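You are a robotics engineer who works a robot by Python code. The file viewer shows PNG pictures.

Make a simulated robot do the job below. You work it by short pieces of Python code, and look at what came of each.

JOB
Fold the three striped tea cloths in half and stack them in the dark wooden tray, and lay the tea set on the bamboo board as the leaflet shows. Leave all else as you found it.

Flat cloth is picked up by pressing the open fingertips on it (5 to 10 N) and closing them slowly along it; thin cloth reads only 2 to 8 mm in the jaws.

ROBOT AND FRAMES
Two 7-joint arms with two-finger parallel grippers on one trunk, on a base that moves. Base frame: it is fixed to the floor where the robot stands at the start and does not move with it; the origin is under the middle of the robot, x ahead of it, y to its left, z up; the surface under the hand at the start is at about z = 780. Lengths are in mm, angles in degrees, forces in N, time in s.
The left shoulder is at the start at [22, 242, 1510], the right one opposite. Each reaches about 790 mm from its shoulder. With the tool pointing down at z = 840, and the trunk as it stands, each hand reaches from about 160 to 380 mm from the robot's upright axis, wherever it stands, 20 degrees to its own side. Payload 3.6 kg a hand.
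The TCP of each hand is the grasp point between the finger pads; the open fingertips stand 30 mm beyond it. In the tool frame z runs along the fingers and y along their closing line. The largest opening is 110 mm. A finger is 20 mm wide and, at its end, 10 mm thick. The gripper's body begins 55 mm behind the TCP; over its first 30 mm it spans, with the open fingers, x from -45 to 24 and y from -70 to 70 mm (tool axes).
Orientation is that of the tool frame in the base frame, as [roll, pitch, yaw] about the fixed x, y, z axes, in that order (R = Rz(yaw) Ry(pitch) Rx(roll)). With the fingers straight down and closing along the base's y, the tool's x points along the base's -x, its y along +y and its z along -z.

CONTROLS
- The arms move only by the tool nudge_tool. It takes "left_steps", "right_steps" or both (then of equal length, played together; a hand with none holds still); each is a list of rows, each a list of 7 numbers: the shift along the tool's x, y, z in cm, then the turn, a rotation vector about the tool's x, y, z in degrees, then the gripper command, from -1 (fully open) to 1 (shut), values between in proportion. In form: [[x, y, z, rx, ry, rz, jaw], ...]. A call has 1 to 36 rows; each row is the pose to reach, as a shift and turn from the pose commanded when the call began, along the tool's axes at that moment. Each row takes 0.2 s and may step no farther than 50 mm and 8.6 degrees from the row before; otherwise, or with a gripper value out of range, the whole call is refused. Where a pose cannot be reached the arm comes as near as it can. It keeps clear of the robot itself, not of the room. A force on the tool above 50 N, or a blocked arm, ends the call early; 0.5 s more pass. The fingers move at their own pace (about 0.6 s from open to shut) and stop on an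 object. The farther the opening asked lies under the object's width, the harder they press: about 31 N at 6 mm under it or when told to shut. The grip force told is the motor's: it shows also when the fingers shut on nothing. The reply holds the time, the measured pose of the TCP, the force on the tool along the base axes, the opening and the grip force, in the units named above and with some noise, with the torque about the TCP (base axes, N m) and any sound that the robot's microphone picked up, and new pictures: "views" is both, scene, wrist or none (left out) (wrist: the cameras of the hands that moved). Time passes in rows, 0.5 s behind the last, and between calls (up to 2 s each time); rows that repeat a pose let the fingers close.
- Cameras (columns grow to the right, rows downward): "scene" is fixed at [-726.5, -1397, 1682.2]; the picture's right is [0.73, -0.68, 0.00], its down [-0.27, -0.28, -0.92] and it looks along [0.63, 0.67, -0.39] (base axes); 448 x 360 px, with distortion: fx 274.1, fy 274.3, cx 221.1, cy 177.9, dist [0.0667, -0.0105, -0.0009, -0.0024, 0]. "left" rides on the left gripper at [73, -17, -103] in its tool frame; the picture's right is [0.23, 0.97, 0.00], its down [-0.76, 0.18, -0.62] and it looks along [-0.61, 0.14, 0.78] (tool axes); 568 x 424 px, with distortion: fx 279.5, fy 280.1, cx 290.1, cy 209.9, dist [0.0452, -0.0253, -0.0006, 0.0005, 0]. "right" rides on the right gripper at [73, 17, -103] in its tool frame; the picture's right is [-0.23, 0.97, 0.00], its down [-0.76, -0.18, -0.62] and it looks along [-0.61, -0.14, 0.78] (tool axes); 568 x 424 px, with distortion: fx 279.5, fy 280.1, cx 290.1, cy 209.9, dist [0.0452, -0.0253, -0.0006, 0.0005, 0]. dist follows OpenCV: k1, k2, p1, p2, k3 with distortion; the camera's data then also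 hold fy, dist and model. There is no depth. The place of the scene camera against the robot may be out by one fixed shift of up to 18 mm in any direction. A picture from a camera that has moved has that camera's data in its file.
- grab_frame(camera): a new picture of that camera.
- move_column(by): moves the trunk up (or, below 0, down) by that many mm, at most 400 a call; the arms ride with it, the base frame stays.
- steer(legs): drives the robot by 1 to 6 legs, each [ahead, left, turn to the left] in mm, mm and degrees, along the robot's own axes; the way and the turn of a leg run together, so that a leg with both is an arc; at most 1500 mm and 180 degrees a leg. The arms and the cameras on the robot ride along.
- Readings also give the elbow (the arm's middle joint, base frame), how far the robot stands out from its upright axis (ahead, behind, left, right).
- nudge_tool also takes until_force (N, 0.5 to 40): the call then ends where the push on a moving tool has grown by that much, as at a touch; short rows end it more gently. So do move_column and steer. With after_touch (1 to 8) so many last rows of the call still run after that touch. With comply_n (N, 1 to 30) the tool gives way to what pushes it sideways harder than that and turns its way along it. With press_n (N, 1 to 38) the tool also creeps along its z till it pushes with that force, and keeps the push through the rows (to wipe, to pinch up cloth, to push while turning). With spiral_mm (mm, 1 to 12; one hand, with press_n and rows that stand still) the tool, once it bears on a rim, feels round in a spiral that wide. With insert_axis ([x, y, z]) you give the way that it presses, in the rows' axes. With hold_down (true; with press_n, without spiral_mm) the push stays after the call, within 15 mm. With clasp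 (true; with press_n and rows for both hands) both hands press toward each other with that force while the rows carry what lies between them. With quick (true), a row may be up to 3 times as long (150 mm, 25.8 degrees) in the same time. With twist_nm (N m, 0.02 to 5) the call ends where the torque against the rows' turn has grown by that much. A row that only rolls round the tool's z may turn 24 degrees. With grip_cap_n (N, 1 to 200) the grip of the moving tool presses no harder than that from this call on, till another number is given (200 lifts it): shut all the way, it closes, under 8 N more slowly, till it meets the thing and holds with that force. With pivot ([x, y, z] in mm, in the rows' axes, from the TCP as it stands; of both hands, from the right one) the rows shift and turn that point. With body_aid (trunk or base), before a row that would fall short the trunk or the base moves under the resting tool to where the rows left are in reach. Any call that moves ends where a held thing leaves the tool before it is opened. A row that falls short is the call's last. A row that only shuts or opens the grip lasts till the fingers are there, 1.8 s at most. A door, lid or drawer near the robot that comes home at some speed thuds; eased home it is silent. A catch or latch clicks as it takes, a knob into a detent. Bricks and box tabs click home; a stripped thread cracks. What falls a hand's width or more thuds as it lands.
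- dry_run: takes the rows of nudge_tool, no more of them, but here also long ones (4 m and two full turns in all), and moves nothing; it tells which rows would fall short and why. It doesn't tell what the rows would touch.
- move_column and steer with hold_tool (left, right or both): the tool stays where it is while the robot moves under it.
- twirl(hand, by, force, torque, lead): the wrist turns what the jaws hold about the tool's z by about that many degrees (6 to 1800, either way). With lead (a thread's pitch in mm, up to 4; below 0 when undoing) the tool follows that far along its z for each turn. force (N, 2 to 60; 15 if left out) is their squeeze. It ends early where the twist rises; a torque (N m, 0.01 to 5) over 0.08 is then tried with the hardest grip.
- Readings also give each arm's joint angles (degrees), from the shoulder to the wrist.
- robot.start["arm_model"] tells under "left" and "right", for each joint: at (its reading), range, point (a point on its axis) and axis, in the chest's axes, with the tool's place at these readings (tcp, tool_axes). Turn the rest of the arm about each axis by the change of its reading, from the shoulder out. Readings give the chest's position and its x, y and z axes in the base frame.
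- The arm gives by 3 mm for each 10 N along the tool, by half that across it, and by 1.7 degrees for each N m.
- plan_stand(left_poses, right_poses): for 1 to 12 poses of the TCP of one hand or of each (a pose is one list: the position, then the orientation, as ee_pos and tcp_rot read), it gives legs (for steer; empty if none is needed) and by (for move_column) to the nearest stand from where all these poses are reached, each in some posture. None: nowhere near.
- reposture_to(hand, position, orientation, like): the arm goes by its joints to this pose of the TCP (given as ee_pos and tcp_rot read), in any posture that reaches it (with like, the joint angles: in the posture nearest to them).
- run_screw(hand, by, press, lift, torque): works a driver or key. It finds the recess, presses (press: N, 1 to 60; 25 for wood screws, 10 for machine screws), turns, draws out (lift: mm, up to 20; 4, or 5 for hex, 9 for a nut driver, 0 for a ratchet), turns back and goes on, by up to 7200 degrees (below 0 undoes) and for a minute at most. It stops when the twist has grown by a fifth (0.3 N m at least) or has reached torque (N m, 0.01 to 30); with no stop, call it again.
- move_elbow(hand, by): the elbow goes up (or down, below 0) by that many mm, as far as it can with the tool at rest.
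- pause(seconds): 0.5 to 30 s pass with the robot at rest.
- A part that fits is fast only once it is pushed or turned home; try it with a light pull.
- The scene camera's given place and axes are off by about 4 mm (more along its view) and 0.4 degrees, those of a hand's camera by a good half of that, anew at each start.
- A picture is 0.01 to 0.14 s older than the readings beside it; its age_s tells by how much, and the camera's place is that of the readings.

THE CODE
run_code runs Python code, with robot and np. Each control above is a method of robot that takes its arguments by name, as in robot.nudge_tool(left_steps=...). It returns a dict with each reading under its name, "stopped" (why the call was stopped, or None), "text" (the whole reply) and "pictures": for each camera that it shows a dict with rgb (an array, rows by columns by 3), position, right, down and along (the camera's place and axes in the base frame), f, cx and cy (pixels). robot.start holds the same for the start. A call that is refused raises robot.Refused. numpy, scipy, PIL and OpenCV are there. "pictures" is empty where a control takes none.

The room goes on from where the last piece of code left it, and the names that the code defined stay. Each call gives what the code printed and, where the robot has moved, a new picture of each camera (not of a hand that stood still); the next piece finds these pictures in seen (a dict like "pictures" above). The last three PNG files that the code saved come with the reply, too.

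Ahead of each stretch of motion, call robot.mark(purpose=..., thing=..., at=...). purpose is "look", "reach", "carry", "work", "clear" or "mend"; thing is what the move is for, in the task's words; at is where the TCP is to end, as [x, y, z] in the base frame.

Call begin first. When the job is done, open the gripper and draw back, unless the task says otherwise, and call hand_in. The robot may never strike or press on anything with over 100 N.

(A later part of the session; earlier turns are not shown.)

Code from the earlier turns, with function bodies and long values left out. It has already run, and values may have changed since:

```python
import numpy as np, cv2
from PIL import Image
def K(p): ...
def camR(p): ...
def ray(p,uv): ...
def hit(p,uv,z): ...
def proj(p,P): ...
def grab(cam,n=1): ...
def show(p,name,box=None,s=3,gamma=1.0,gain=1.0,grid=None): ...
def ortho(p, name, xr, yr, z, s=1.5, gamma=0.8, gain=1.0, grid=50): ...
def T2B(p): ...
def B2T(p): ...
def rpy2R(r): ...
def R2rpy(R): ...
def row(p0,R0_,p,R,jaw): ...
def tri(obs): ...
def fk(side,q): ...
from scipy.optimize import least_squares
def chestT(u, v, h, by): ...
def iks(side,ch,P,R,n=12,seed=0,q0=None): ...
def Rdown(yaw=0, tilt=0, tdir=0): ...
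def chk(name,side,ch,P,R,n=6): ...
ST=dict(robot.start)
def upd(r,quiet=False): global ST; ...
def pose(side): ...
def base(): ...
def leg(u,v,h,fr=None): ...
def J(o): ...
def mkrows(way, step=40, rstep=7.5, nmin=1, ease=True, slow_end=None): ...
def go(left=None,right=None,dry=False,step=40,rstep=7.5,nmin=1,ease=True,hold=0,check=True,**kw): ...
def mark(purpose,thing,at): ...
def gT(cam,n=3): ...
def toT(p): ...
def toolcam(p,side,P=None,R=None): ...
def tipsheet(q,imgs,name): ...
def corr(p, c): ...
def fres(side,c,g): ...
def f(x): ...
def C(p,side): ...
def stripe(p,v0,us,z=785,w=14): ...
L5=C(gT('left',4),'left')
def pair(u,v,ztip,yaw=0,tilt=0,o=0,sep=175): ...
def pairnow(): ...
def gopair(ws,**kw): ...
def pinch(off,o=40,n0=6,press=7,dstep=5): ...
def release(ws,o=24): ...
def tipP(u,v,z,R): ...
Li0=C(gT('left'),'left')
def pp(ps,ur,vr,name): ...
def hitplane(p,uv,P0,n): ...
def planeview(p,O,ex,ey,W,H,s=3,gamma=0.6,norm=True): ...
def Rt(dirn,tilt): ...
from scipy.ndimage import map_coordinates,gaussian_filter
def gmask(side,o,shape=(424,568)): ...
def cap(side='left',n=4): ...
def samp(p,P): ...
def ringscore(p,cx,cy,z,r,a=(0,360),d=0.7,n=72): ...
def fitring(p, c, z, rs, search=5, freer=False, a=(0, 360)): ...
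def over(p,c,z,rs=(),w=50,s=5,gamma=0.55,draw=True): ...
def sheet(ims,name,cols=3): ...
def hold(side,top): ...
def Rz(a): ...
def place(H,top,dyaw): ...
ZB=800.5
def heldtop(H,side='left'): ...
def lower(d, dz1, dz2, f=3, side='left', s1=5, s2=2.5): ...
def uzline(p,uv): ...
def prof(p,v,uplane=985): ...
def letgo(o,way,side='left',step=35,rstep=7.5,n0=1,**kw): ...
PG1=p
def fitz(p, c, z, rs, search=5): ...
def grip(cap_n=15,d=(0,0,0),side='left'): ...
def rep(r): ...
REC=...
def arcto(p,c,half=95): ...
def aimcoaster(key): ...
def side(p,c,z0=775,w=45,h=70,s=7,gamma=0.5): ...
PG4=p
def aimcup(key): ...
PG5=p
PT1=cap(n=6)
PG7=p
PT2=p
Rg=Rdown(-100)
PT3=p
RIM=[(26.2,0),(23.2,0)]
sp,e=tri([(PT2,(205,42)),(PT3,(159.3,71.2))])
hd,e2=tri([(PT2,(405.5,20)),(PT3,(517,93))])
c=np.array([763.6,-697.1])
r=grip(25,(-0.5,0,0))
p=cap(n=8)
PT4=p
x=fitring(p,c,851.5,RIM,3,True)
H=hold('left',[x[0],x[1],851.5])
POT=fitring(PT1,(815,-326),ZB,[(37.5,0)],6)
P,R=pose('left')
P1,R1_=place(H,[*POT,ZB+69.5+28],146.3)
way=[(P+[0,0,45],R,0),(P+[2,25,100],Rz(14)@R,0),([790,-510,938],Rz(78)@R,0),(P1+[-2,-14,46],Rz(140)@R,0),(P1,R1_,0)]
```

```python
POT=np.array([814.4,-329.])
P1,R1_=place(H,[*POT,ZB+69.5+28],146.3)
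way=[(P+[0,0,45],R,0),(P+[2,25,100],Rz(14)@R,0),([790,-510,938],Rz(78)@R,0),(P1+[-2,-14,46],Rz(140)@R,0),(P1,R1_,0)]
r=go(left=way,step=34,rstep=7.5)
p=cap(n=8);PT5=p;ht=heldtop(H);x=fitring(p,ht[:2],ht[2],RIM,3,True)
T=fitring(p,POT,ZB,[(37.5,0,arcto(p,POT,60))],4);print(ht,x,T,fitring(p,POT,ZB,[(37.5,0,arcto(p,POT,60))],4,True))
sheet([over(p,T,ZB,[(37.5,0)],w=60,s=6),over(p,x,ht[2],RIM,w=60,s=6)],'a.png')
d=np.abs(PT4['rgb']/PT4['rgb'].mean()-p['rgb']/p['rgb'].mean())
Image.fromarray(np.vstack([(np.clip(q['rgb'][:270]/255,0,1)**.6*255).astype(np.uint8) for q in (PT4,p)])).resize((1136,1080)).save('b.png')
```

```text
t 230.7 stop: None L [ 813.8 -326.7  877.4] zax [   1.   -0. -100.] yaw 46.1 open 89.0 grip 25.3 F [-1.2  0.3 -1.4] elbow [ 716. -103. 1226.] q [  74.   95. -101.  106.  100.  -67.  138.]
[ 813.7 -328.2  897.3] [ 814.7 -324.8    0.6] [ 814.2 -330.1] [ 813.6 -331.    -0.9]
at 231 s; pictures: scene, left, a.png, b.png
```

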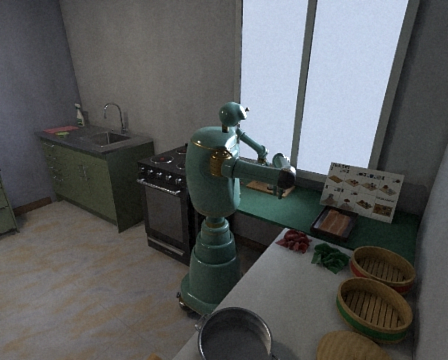

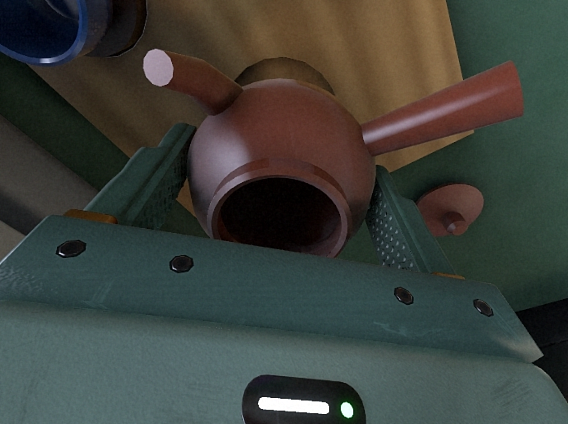

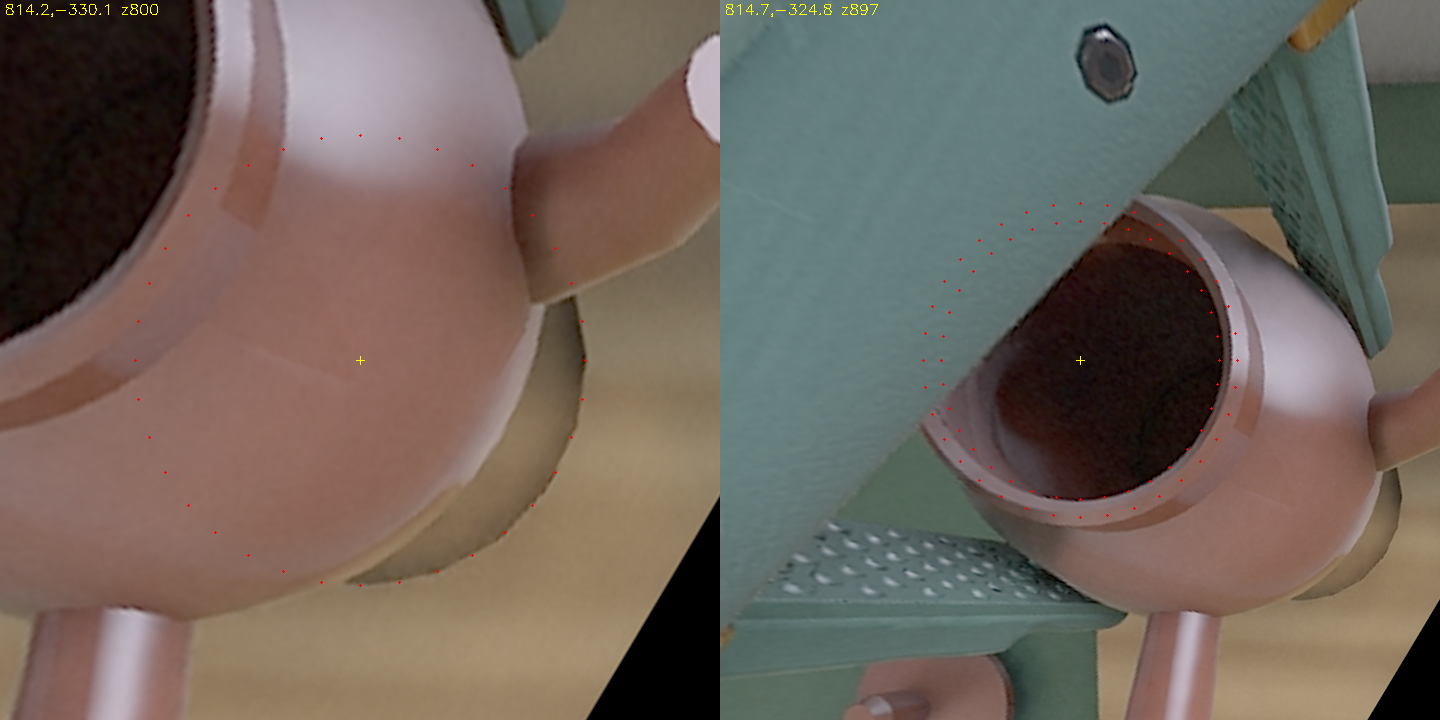

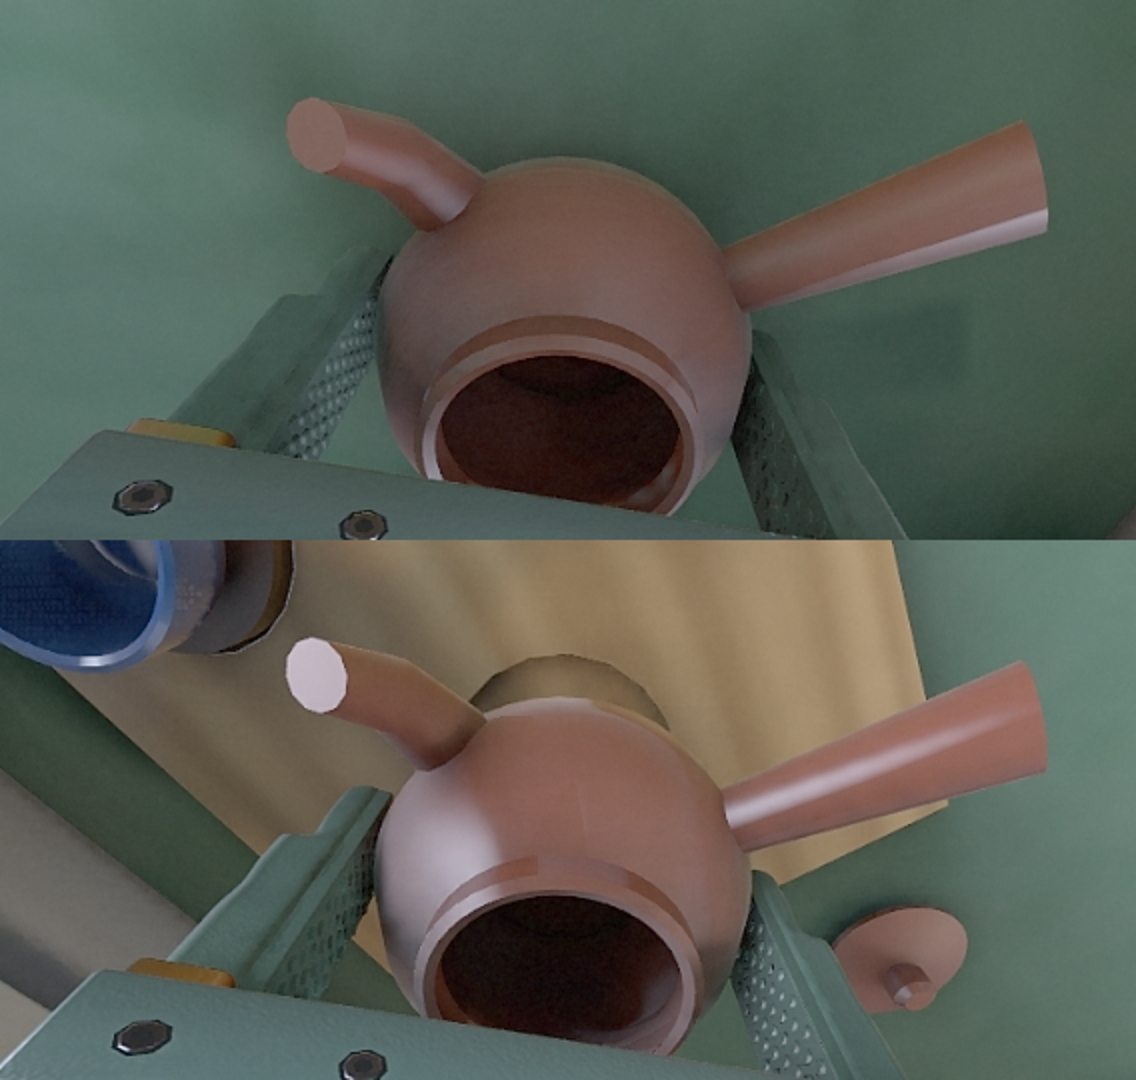

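```python
H['off']=np.array([1.2,0,-19.9])
ht=heldtop(H);d=np.array([814.2,-329.9])-ht[:2];print(d)
r=lower(d,20,ht[2]-861,f=5,s1=6.7)
print('rim now',heldtop(H))
```

```text
[ 1.3 -2.3]
t 233.6 stop: stopped in row 10 (left hand): the force L [ 814.5 -330.2  845.3] zax [   0.    0. -100.] yaw 46.0 open 89.0 grip 25.1 F [-2.   0.2 -0.5] elbow [ 725. -121. 1215.] q [  71.   90. -103.  101.   97.  -61.  137.]
rim now [ 813.6 -331.1  865.2]
at 234 s; pictures: scene, left
```

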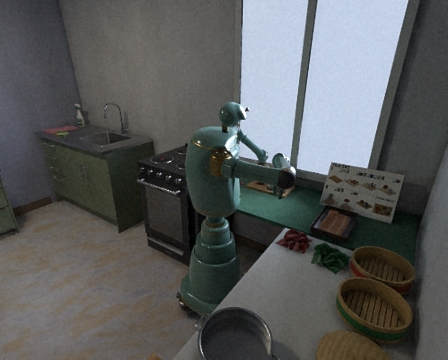

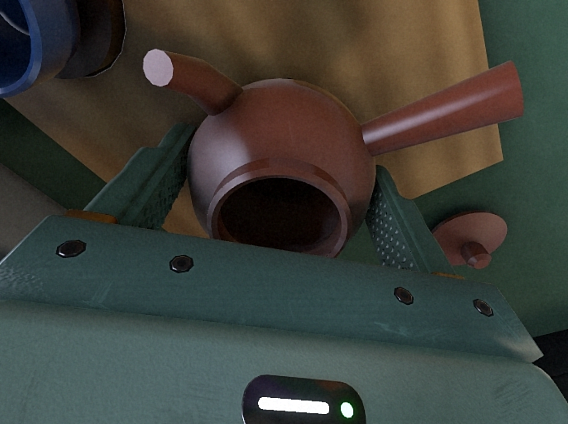

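```python
mark('clear','teapot',[820,-315,925])
P,R=pose('left')
r=letgo(106,[(P+[0,0,40],R,106),(P+[2,6,85],Rdown(38),100)],step=30)
p=cap(n=8);PT6=p
np.set_printoptions(precision=2)
for z in (863,865.5,868): print(z,fitring(p,(814,-330),z,RIM,4,True))
np.set_printoptions(precision=1)
x=fitring(p,(814,-330),865.5,RIM,4)
sheet([over(p,x,865.5,RIM,w=60,s=6),over(p,x,840,[],w=110,s=3)],'a.png')
STR=[(28.3,0),(20,0)]
for q in (PG1,PG4,PG5): print([fitring(q,(926,-190),z,[(28.3,0)],6,True) for z in (817,820)])
```

```text
t 235.4 stop: None L [ 816.9 -322.8  930. ] zax [   0.   -0. -100.] yaw 38.1 open 99.1 grip 0.1 F [-0.4  0.1  0.3] elbow [ 704.  -83. 1239.] q [ 75. 100. -93. 110. 107. -78. 131.]
863 [ 815.15 -328.27   -0.  ]
865.5 [ 814.62 -329.33   -0.3 ]
868 [ 813.68 -329.66   -0.7 ]
[array([ 928.2, -190. ,    0.4]), array([ 926.1, -189.8,    0.1])]
[array([ 926.5, -189. ,    0.1]), array([ 924.3, -189.4,    0.1])]
[array([ 929. , -192.3,    1.1]), array([ 925.1, -189.9,    0.3])]
at 235 s; pictures: scene, left, a.png
```

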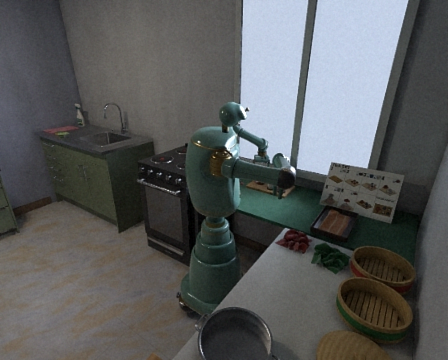

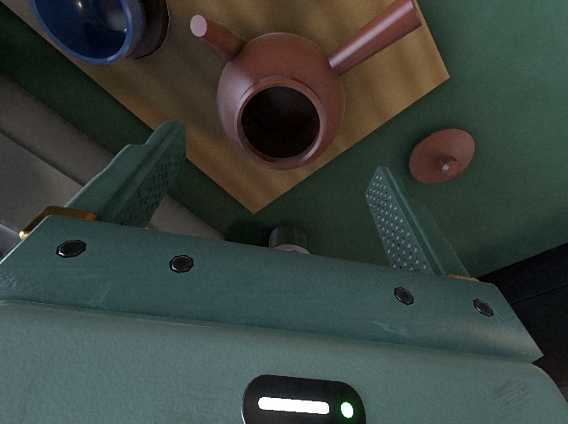

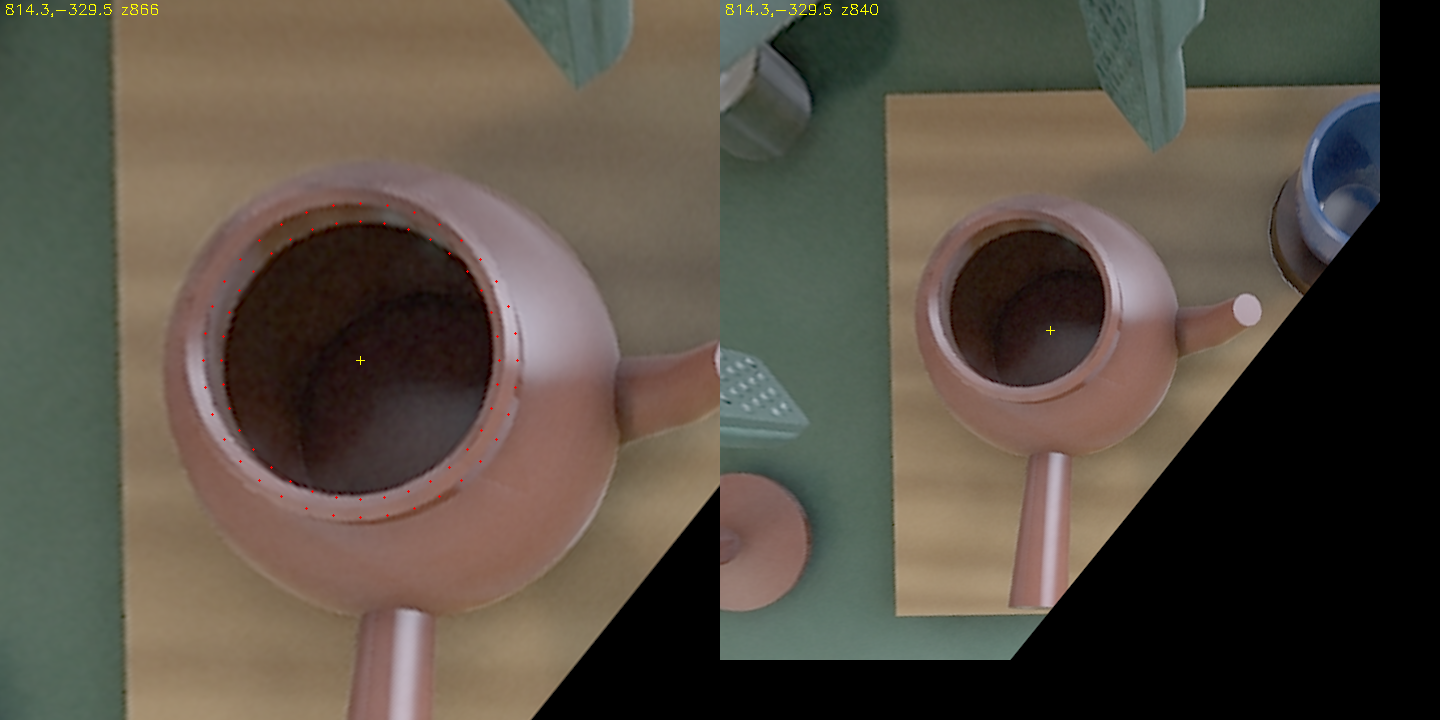

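```python
def edgepts(p,c,z,r,arc,w=3,sign=0,n=40,th=0.0):
    # strongest radial edge near the circle, as pixels
    out=[]
    for t in np.radians(np.linspace(arc[0],arc[1],n)):
        rr=np.arange(r-w,r+w+.01,.1);e=np.array([np.cos(t),np.sin(t),0]);P=np.array([c[0],c[1],z])+rr[:,None]*e
        tn=np.array([-e[1],e[0],0]);cs=[samp(p,P+k*tn) for k in (-.8,0,.8)]
        if not all(o.all() for _,o in cs): continue
        col=np.mean([q for q,_ in cs],0);g=np.gradient(gaussian_filter(col,(3,0)),axis=0)
        g=np.linalg.norm(g,axis=1) if sign==0 else sign*g.sum(1)
        i=np.argmax(g)
        if 1<i<len(rr)-2 and g[i]>th: out.append(proj(p,P[i])[0])
    return np.array(out)
def circres(p,uv,c,z,r): return np.linalg.norm(hit(p,uv,z)[:,:2]-c,axis=1)-r
np.set_printoptions(precision=2)
def mouthpts(p,c,z,far=True):
    a=arcto(p,c,0)[0]
    near=edgepts(p,c,z,23.5,(a-75,a+75),3,1)
    fr=edgepts(p,c,z-4,23.5,(a+115,a+245),3,1) if far else np.zeros((0,2))
    return near,fr
n2,f2=mouthpts(PT2,(763.6,-697),853);n3,_=mouthpts(PT3,(763.6,-697),852.5,False);n6,f6=mouthpts(PT6,(815.5,-328.5),867)
def f(x):
    c,z,h,r=x[:2],x[2],x[3],x[4];c6,z6=x[5:7],x[7]
    return np.r_[circres(PT2,n2,c,z,r),circres(PT2,f2,c,z-h,r),circres(PT3,n3,c,z,r),circres(PT6,n6,c6,z6,r),circres(PT6,f6,c6,z6-h,r),(z6-z-13.9)*2]
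s=least_squares(f,[763.6,-697,853,4,23.5,815,-329,867],loss='soft_l1',f_scale=.3);print(s.x,np.std(s.fun),len(n2),len(f2),len(n3),len(n6),len(f6))
MO=s.x
sheet([over(PT6,s.x[5:7],s.x[7],[(s.x[4],0),(s.x[4],-s.x[3]),(s.x[4]+3,0)],w=35,s=10),over(PT3,s.x[:2],s.x[2],[(s.x[4],0),(s.x[4],-s.x[3]),(s.x[4]+3,0)],w=35,s=10),
 over(PG5,(925.3,-189.8),819.7,[(28.3,0),(20,0),(22,-38)],w=35,s=10),over(PG1,(926,-189.8),819.7,[(28.3,0),(20,0),(22,-38)],w=35,s=10)],'a.png',2)
np.set_printoptions(precision=1)
```

```text
[ 763.13 -700.24  849.62    7.93   24.66  816.69 -326.92  863.46] 0.6353694682505748 40 40 40 40 40
at 235 s; pictures: a.png
```

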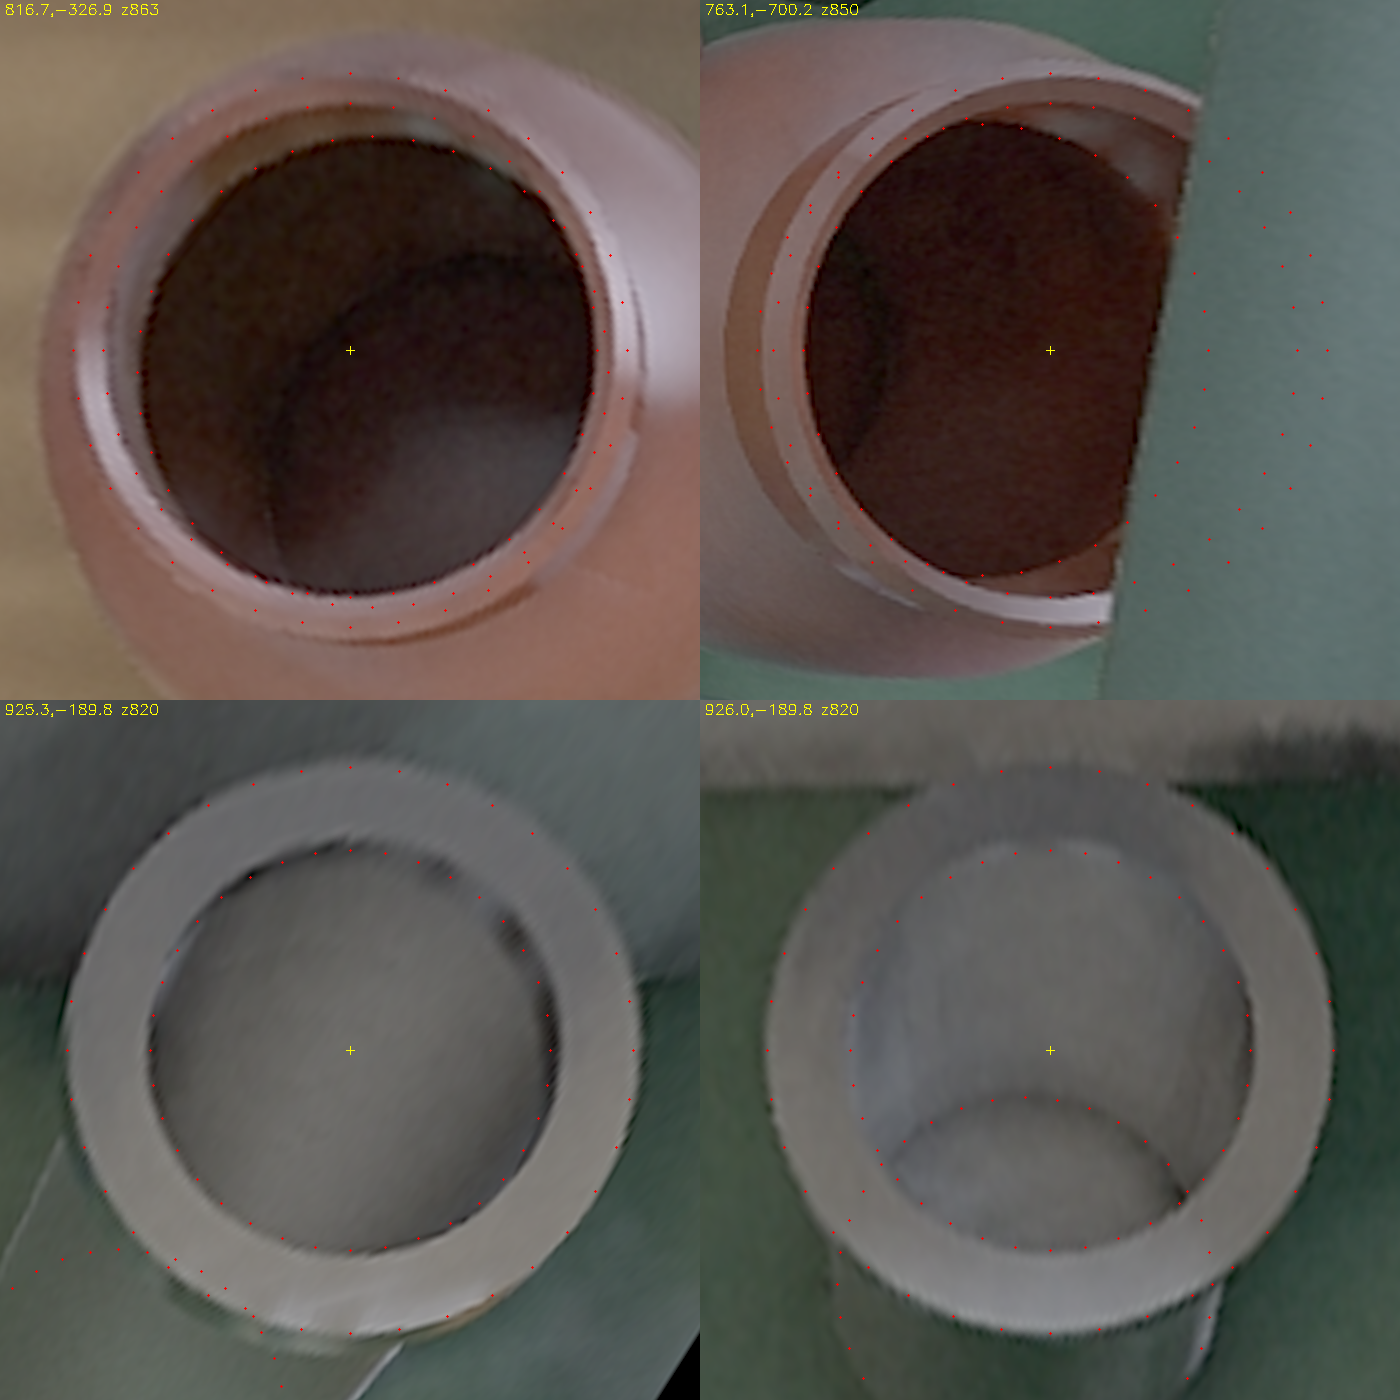

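```python
STR=[(28.3,0),(20.3,0)]
mark('reach','strainer',[914,-190,842])
Rs=Rt(0,27);G=tipP(927.5,-189.8,815,Rs)
r=go(left=[([850,-245,925],Rt(16,15),80),(G-48*Rs[:,2],Rs,70)],step=28)
p=cap(n=8);PS1=p;np.set_printoptions(precision=2)
for z in (817,819,821): print(z,fitring(p,(925.5+(820-z)*1.2,-189.8),z,STR,3,True))
np.set_printoptions(precision=1)
x=fitring(p,(925.5,-189.8),820,STR,3)
sheet([over(p,x,820,STR+[(22,-38)],w=50,s=7),side(p,x,770,45,80,7)],'a.png')
```

```text
t 237.5 stop: None L [ 891.6 -190.   884.4] zax [ 45.   0. -89.] yaw 0.1 open 70.1 grip 0.0 F [-1.1  0.6  0.9] elbow [ 661.  -34. 1250.] q [  77.  111. -114.  106.   59.  -44.   95.]
817 [ 928.44 -189.95    0.89]
819 [ 926.11 -190.16    0.5 ]
821 [ 923.78 -190.38    0.11]
at 237 s; pictures: scene, left, a.png
```

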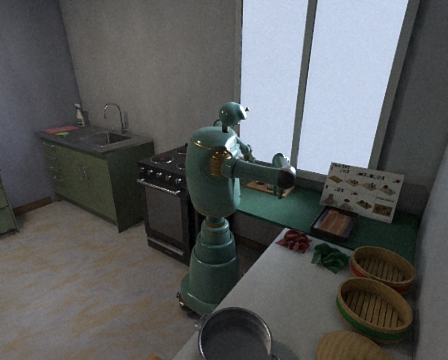

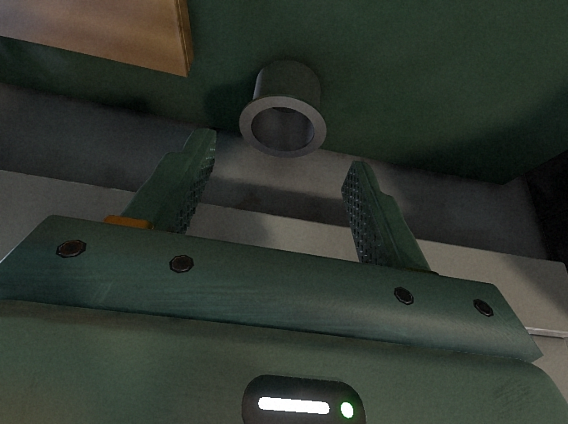

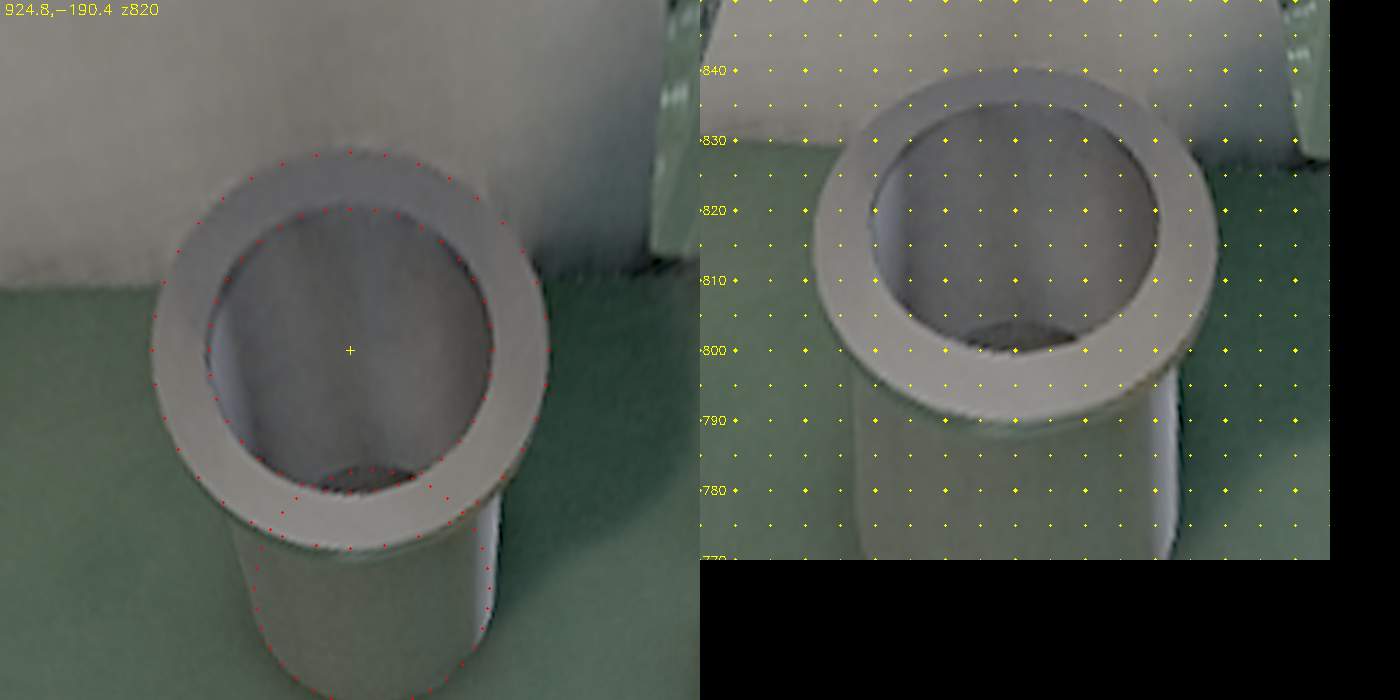

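```python
G=np.array([924.8,-190.4,819])-24*Rs[:,2]
r=go(left=[(G-20*Rs[:,2],Rs,68),(G,Rs,68)],step=12,until_force=5)
p=cap(n=8);PS2=p;np.set_printoptions(precision=2)
P,R=pose('left')
for z in (818,819,820,821):
    x=fitring(p,(924.8+(820-z)*1.6,-190.4),z,STR,2,True);print(z,x,R.T@(np.r_[x[:2],z]-P))
np.set_printoptions(precision=1)
x=fitring(p,(924.8,-190.4),820,STR,3)
sheet([over(p,x,820,STR,w=50,s=7),side(p,x,760,45,80,7)],'a.png')
```

```text
t 239.8 stop: None L [ 914.2 -190.7  840.3] zax [ 46.  -0. -89.] yaw -0.1 open 67.2 grip 0.1 F [-1.5  0.6  1. ] elbow [ 690.  -65. 1232.] q [  77.  102. -122.   95.   53.  -34.   99.]
818 [ 928.24 -189.71    0.89] [-2.27  1.04 26.24]
819 [ 926.66 -189.82    0.66] [-1.33  0.93 24.63]
820 [ 925.12 -190.      0.36] [-0.41  0.75 23.04]
821 [ 923.57 -190.15    0.04] [ 0.51  0.59 21.44]
at 240 s; pictures: scene, left, a.png
```

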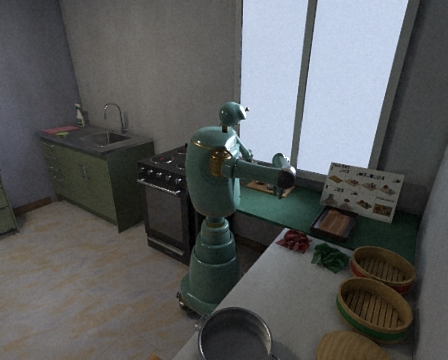

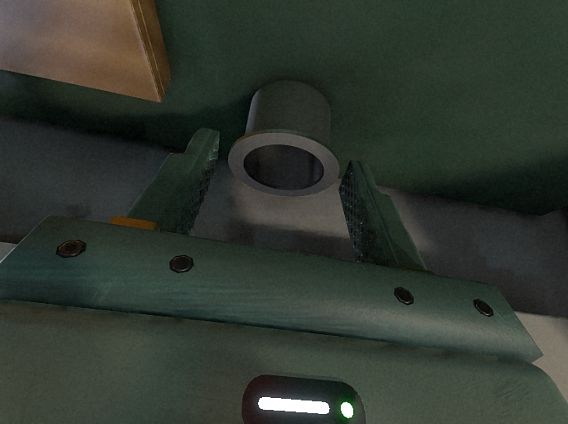

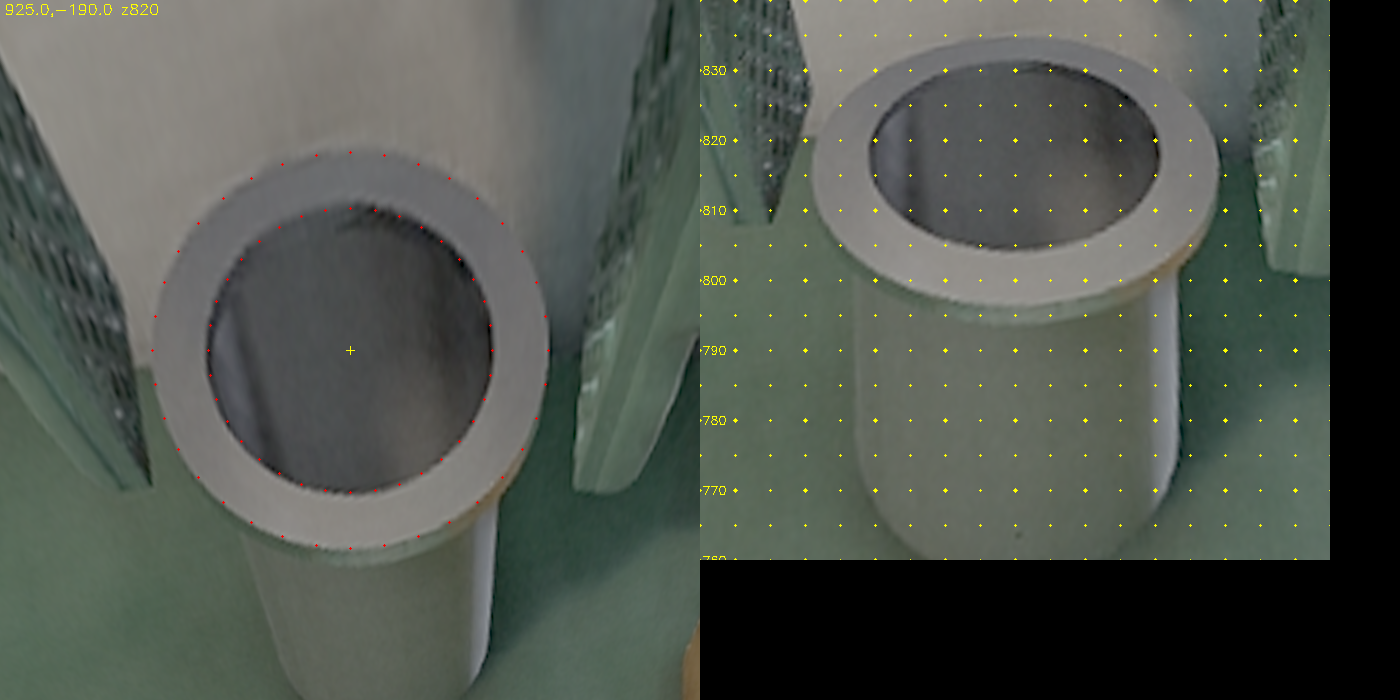

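```python
STR=[(28.6,0),(20.6,0)]
r=grip(10,(0,0.4,0));rep(r)
p=cap(n=8);PS3=p;x=fitring(p,(925,-190),820,STR,2,True);H=hold('left',[x[0],x[1],820]);print('held',x,H['off'])
assert 52<ST['left_opening']<59
mark('carry','strainer',[804,-329,888])
P,R=pose('left')
P1,R1_=place(H,[815.3,-328.5,865+38+11],0)
r=go(left=[(P+[-10,0,18],R,0),(P+[-45,-10,72],R,0),(P1+[14,50,18],R1_,0),(P1+[0,0,9],R1_,0),(P1,R1_,0)],step=20)
p=cap(n=8);PS4=p;ht=heldtop(H);x=fitring(p,ht[:2],ht[2],STR,2,True);print(ht,x,p['position'])
sheet([over(p,(815.3,-328.5),865,[(24,0),(27,0)],w=50,s=7),over(p,x,ht[2],STR+[(22.8,-38)],w=50,s=7),side(p,(815.3,-328.5),790,60,140,5)],'a.png',2)
```

```text
t 241.2 stop: None L [ 914.5 -189.7  840.7] zax [ 46.  -0. -89.] yaw -0.1 open 55.4 grip 8.4 F [-1.3  0.8  0.5] elbow [ 690.  -65. 1232.] q [  77.  102. -121.   95.   53.  -34.   98.]
held [ 925.6 -189.     0.2] [-0.4  0.7 23.5]
t 244.7 stop: None L [ 803.7 -329.3  934.2] zax [ 46.  -0. -89.] yaw -0.1 open 55.4 grip 7.7 F [-1.2  0.8  0.7] elbow [ 697.  -75. 1240.] q [ 74. 102. -99. 129.  66. -80. 127.]
[ 814.8 -328.7  913.5] [ 815.3 -328.8    0.3] [ 692.6 -342.5  992.4]
at 245 s; pictures: scene, left, a.png
```

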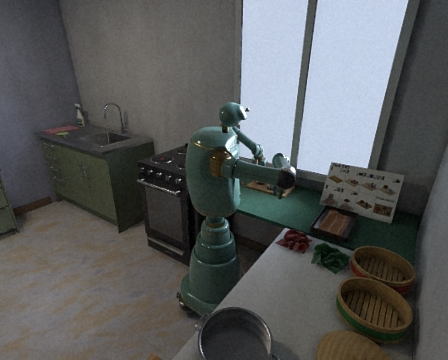

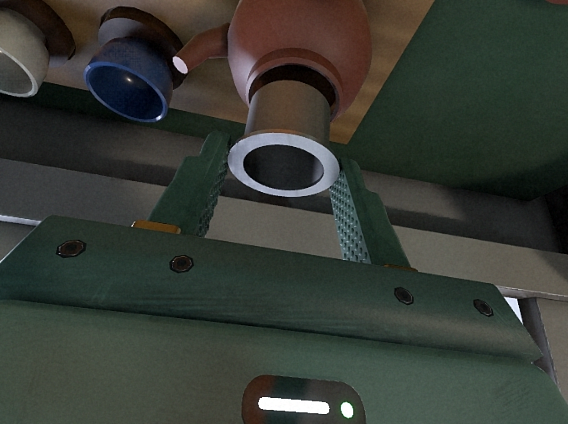

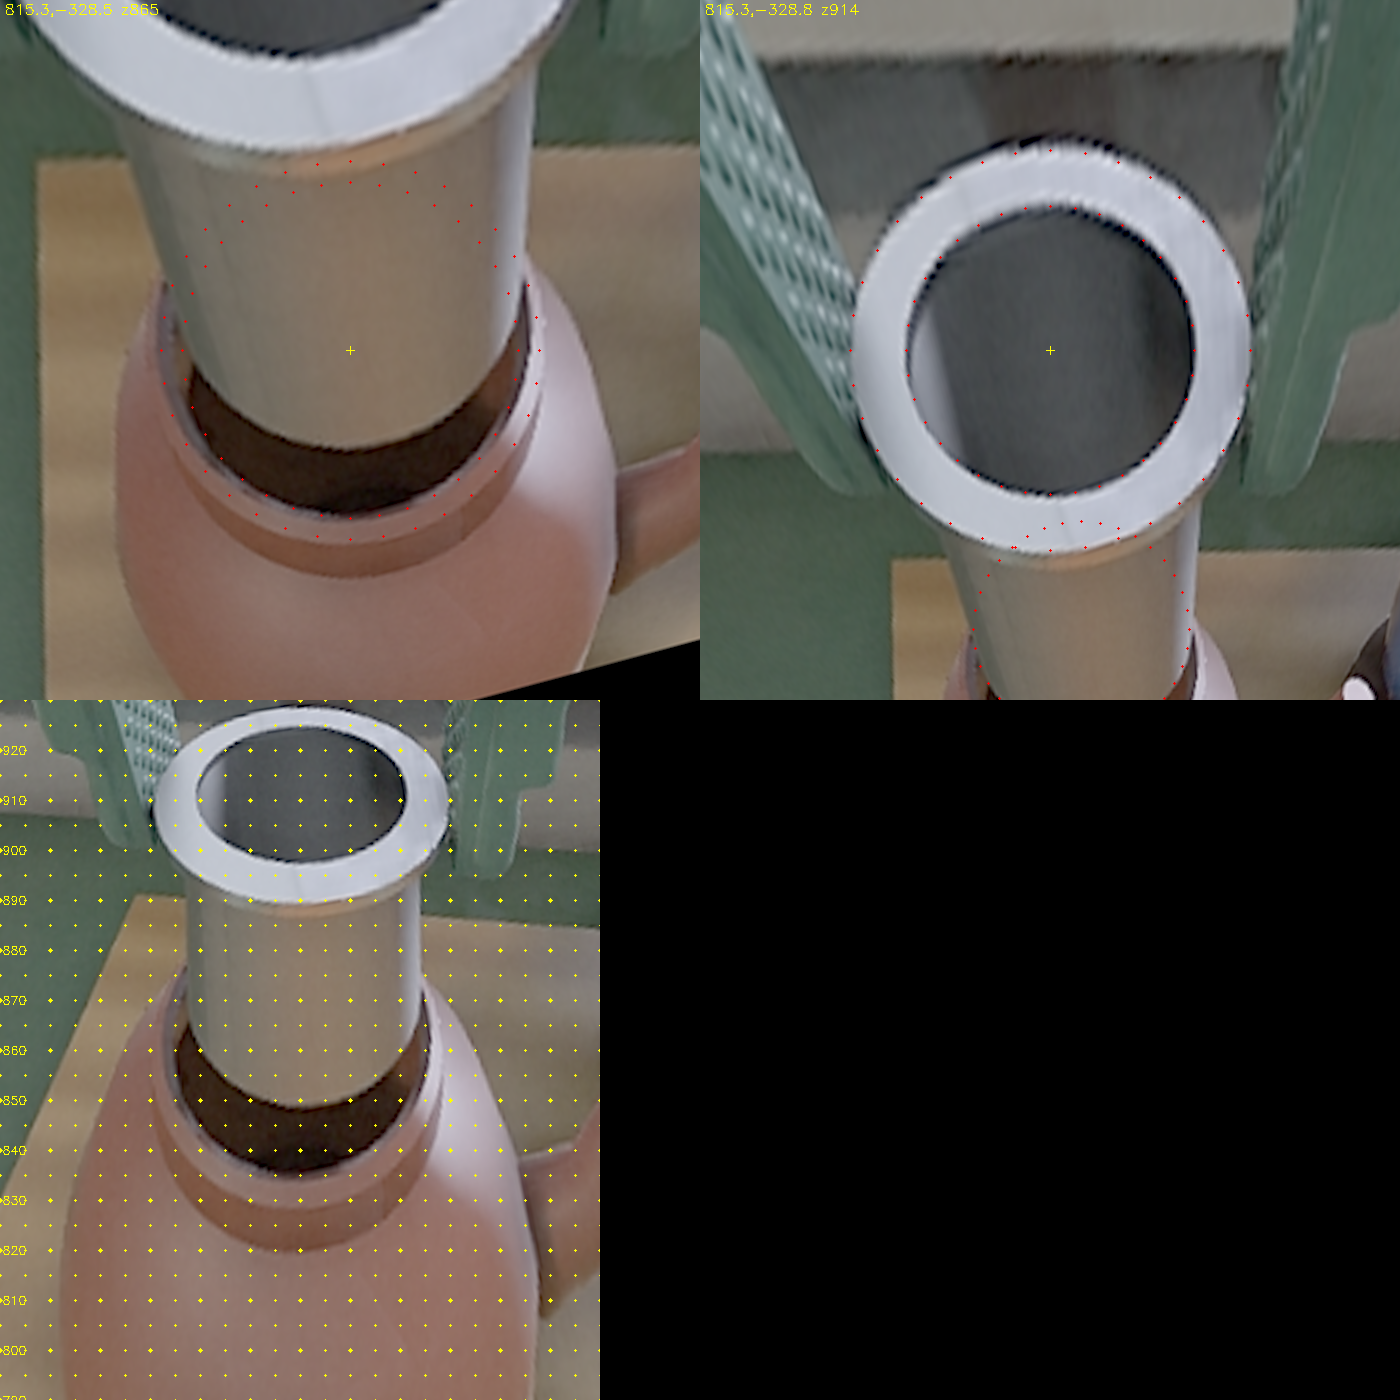

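```python
r=lower(np.array([0.1,0.7]),6,913.5-864,f=2.5,s1=3,s2=3.5)
print('flange now',heldtop(H))
p=cap(n=6);sheet([side(p,(815.3,-328.5),810,60,90,7)],'a.png')
```

```text
t 247.9 stop: stopped in row 14 (left hand): the force L [ 803.8 -328.7  896.5] zax [ 46.  -0. -89.] yaw -0.1 open 55.4 grip 8.0 F [-0.6  1.   0.7] elbow [ 708.  -90. 1230.] q [  71.   98. -103.  126.   58.  -74.  131.]
flange now [ 814.9 -328.1  875.8]
at 248 s; pictures: scene, left, a.png
```

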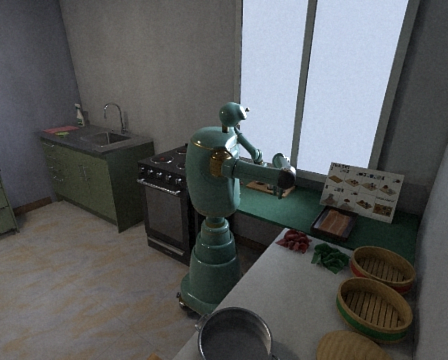

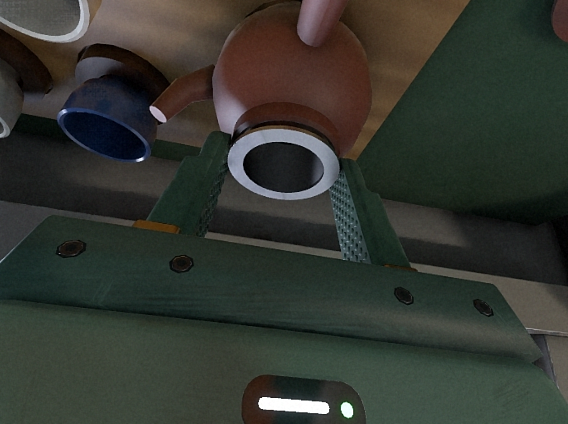

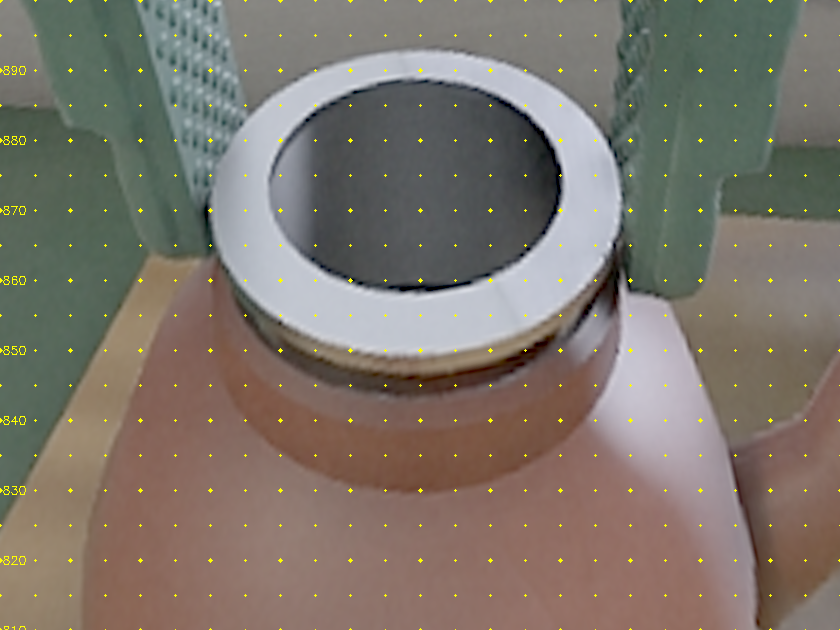

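```python
mark('clear','strainer',[790,-315,945])
P,R=pose('left')
r=letgo(63,[(P+[-4,0,22],R,64),(P+[-8,8,48],Rt(0,16),60)],step=18,n0=2)
p=cap(n=8);PS5=p;np.set_printoptions(precision=2)
for z in (865,867,869,871): print(z,fitring(p,(815.3+(867-z),-328.5),z,STR,4,True))
np.set_printoptions(precision=1)
x=fitring(p,(815.3,-328.5),867.5,STR,4)
sheet([over(p,x,867.5,STR,w=50,s=7),side(p,x,780,60,120,6)],'a.png')
```

```text
t 249.8 stop: None L [ 796.  -321.5  944.6] zax [ 28.   0. -96.] yaw -0.0 open 60.5 grip 0.0 F [-1.4  0.4  0.6] elbow [ 689.  -64. 1249.] q [ 74. 104. -94. 126.  83. -78. 114.]
865 [ 815.64 -329.32   -0.  ]
867 [ 814.17 -329.38   -0.32]
869 [ 812.7  -329.46   -0.64]
871 [ 811.19 -329.56   -0.95]
at 250 s; pictures: scene, left, a.png
```

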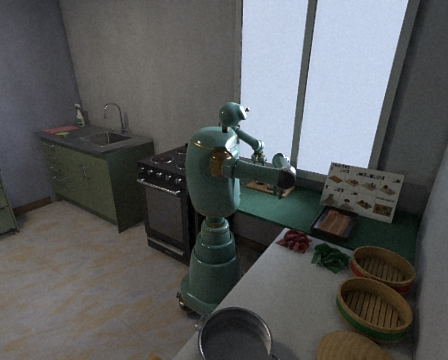

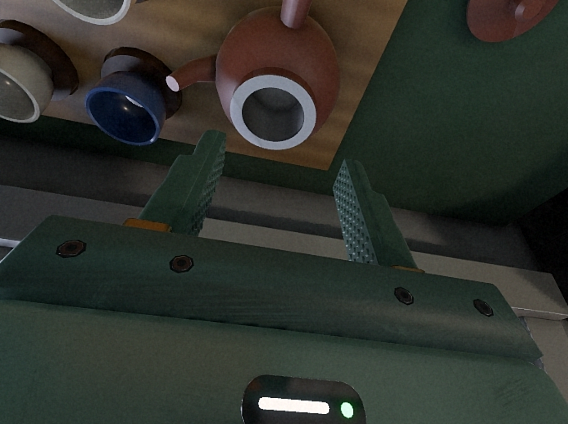

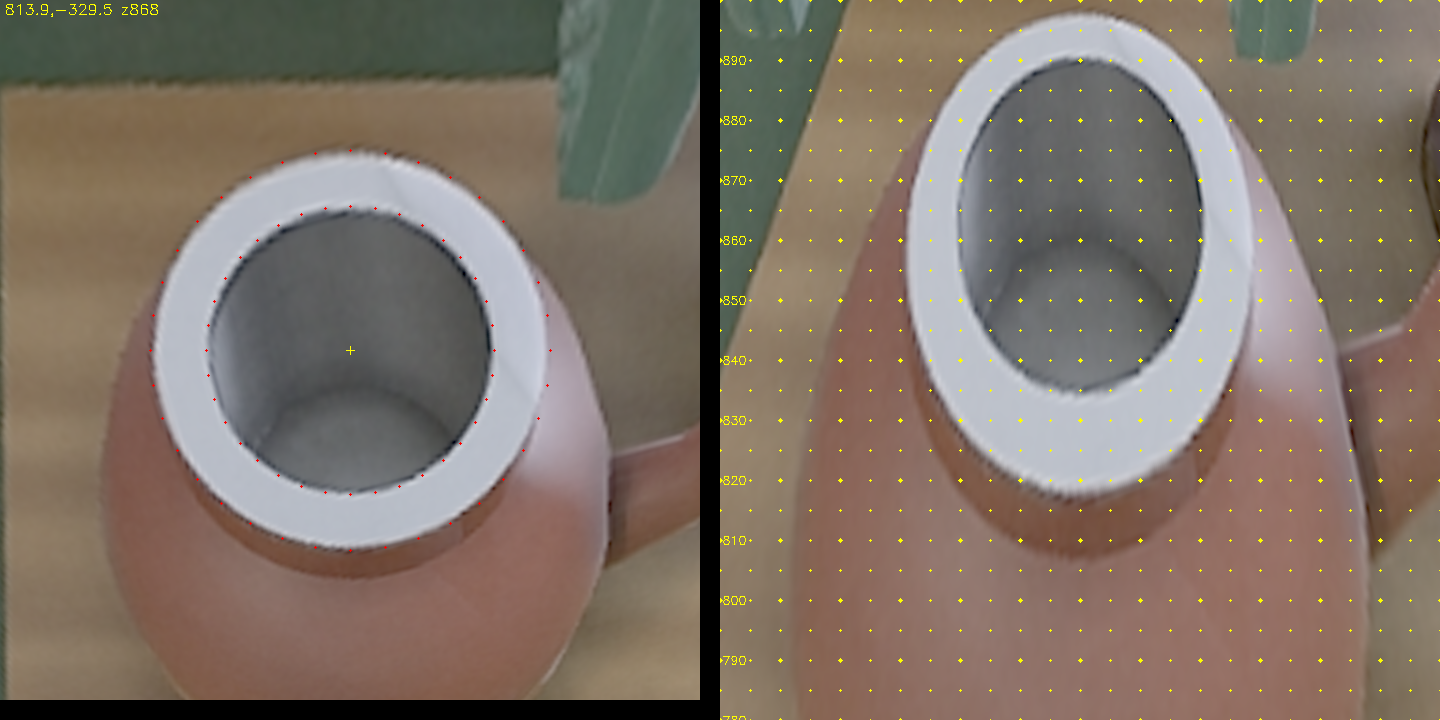

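```python
LID=(730,-187)
sheet([side(q,LID,770,45,60,7) for q in (PG7,PT5,PT6,Li0)],'a.png',2)
for z in (788,792,796): print(z,[fitring(q,LID,z,[(28.3,0)],7,True) for q in (PG7,PT6,L5)])
mark('reach','teapot lid',[730,-187,830])
r=go(left=[([765,-245,925],Rt(4,6),45),([730,-187,872],Rdown(8),36)],step=30)
p=cap(n=8);PL1=p
for z in (788,792,796): print(z,fitring(p,LID,z,[(28.3,0)],7,True))
x=fitring(p,LID,792,[(28.3,0)],7,True)
sheet([over(p,x,792,[(28.3+x[2],0)],w=45,s=8)],'b.png')
```

```text
788 [array([ 739.5, -185.5,    1.3]), array([ 737.2, -184.4,    0.9]), array([ 741.5, -181.5,    1.2])]
792 [array([ 737.3, -184.4,    0.7]), array([ 737.7, -187.6,    0.4]), array([ 739.3, -180.8,    0.9])]
796 [array([ 735.1, -183.2,    0.1]), array([ 738.2, -190.7,   -0.1]), array([ 737.1, -180.2,    0.5])]
t 251.6 stop: None L [ 729.6 -186.2  872.5] zax [  -0.   -0. -100.] yaw 7.7 open 38.4 grip 0.0 F [-0.5  0.   0.3] elbow [ 630.  -10. 1270.] q [  73.  119. -115.  123.   86.  -53.   90.]
788 [ 738.9 -185.1    1.2]
792 [ 737.2 -185.6    0.6]
796 [ 735.5 -186.    -0.1]
at 252 s; pictures: scene, left, a.png, b.png
```

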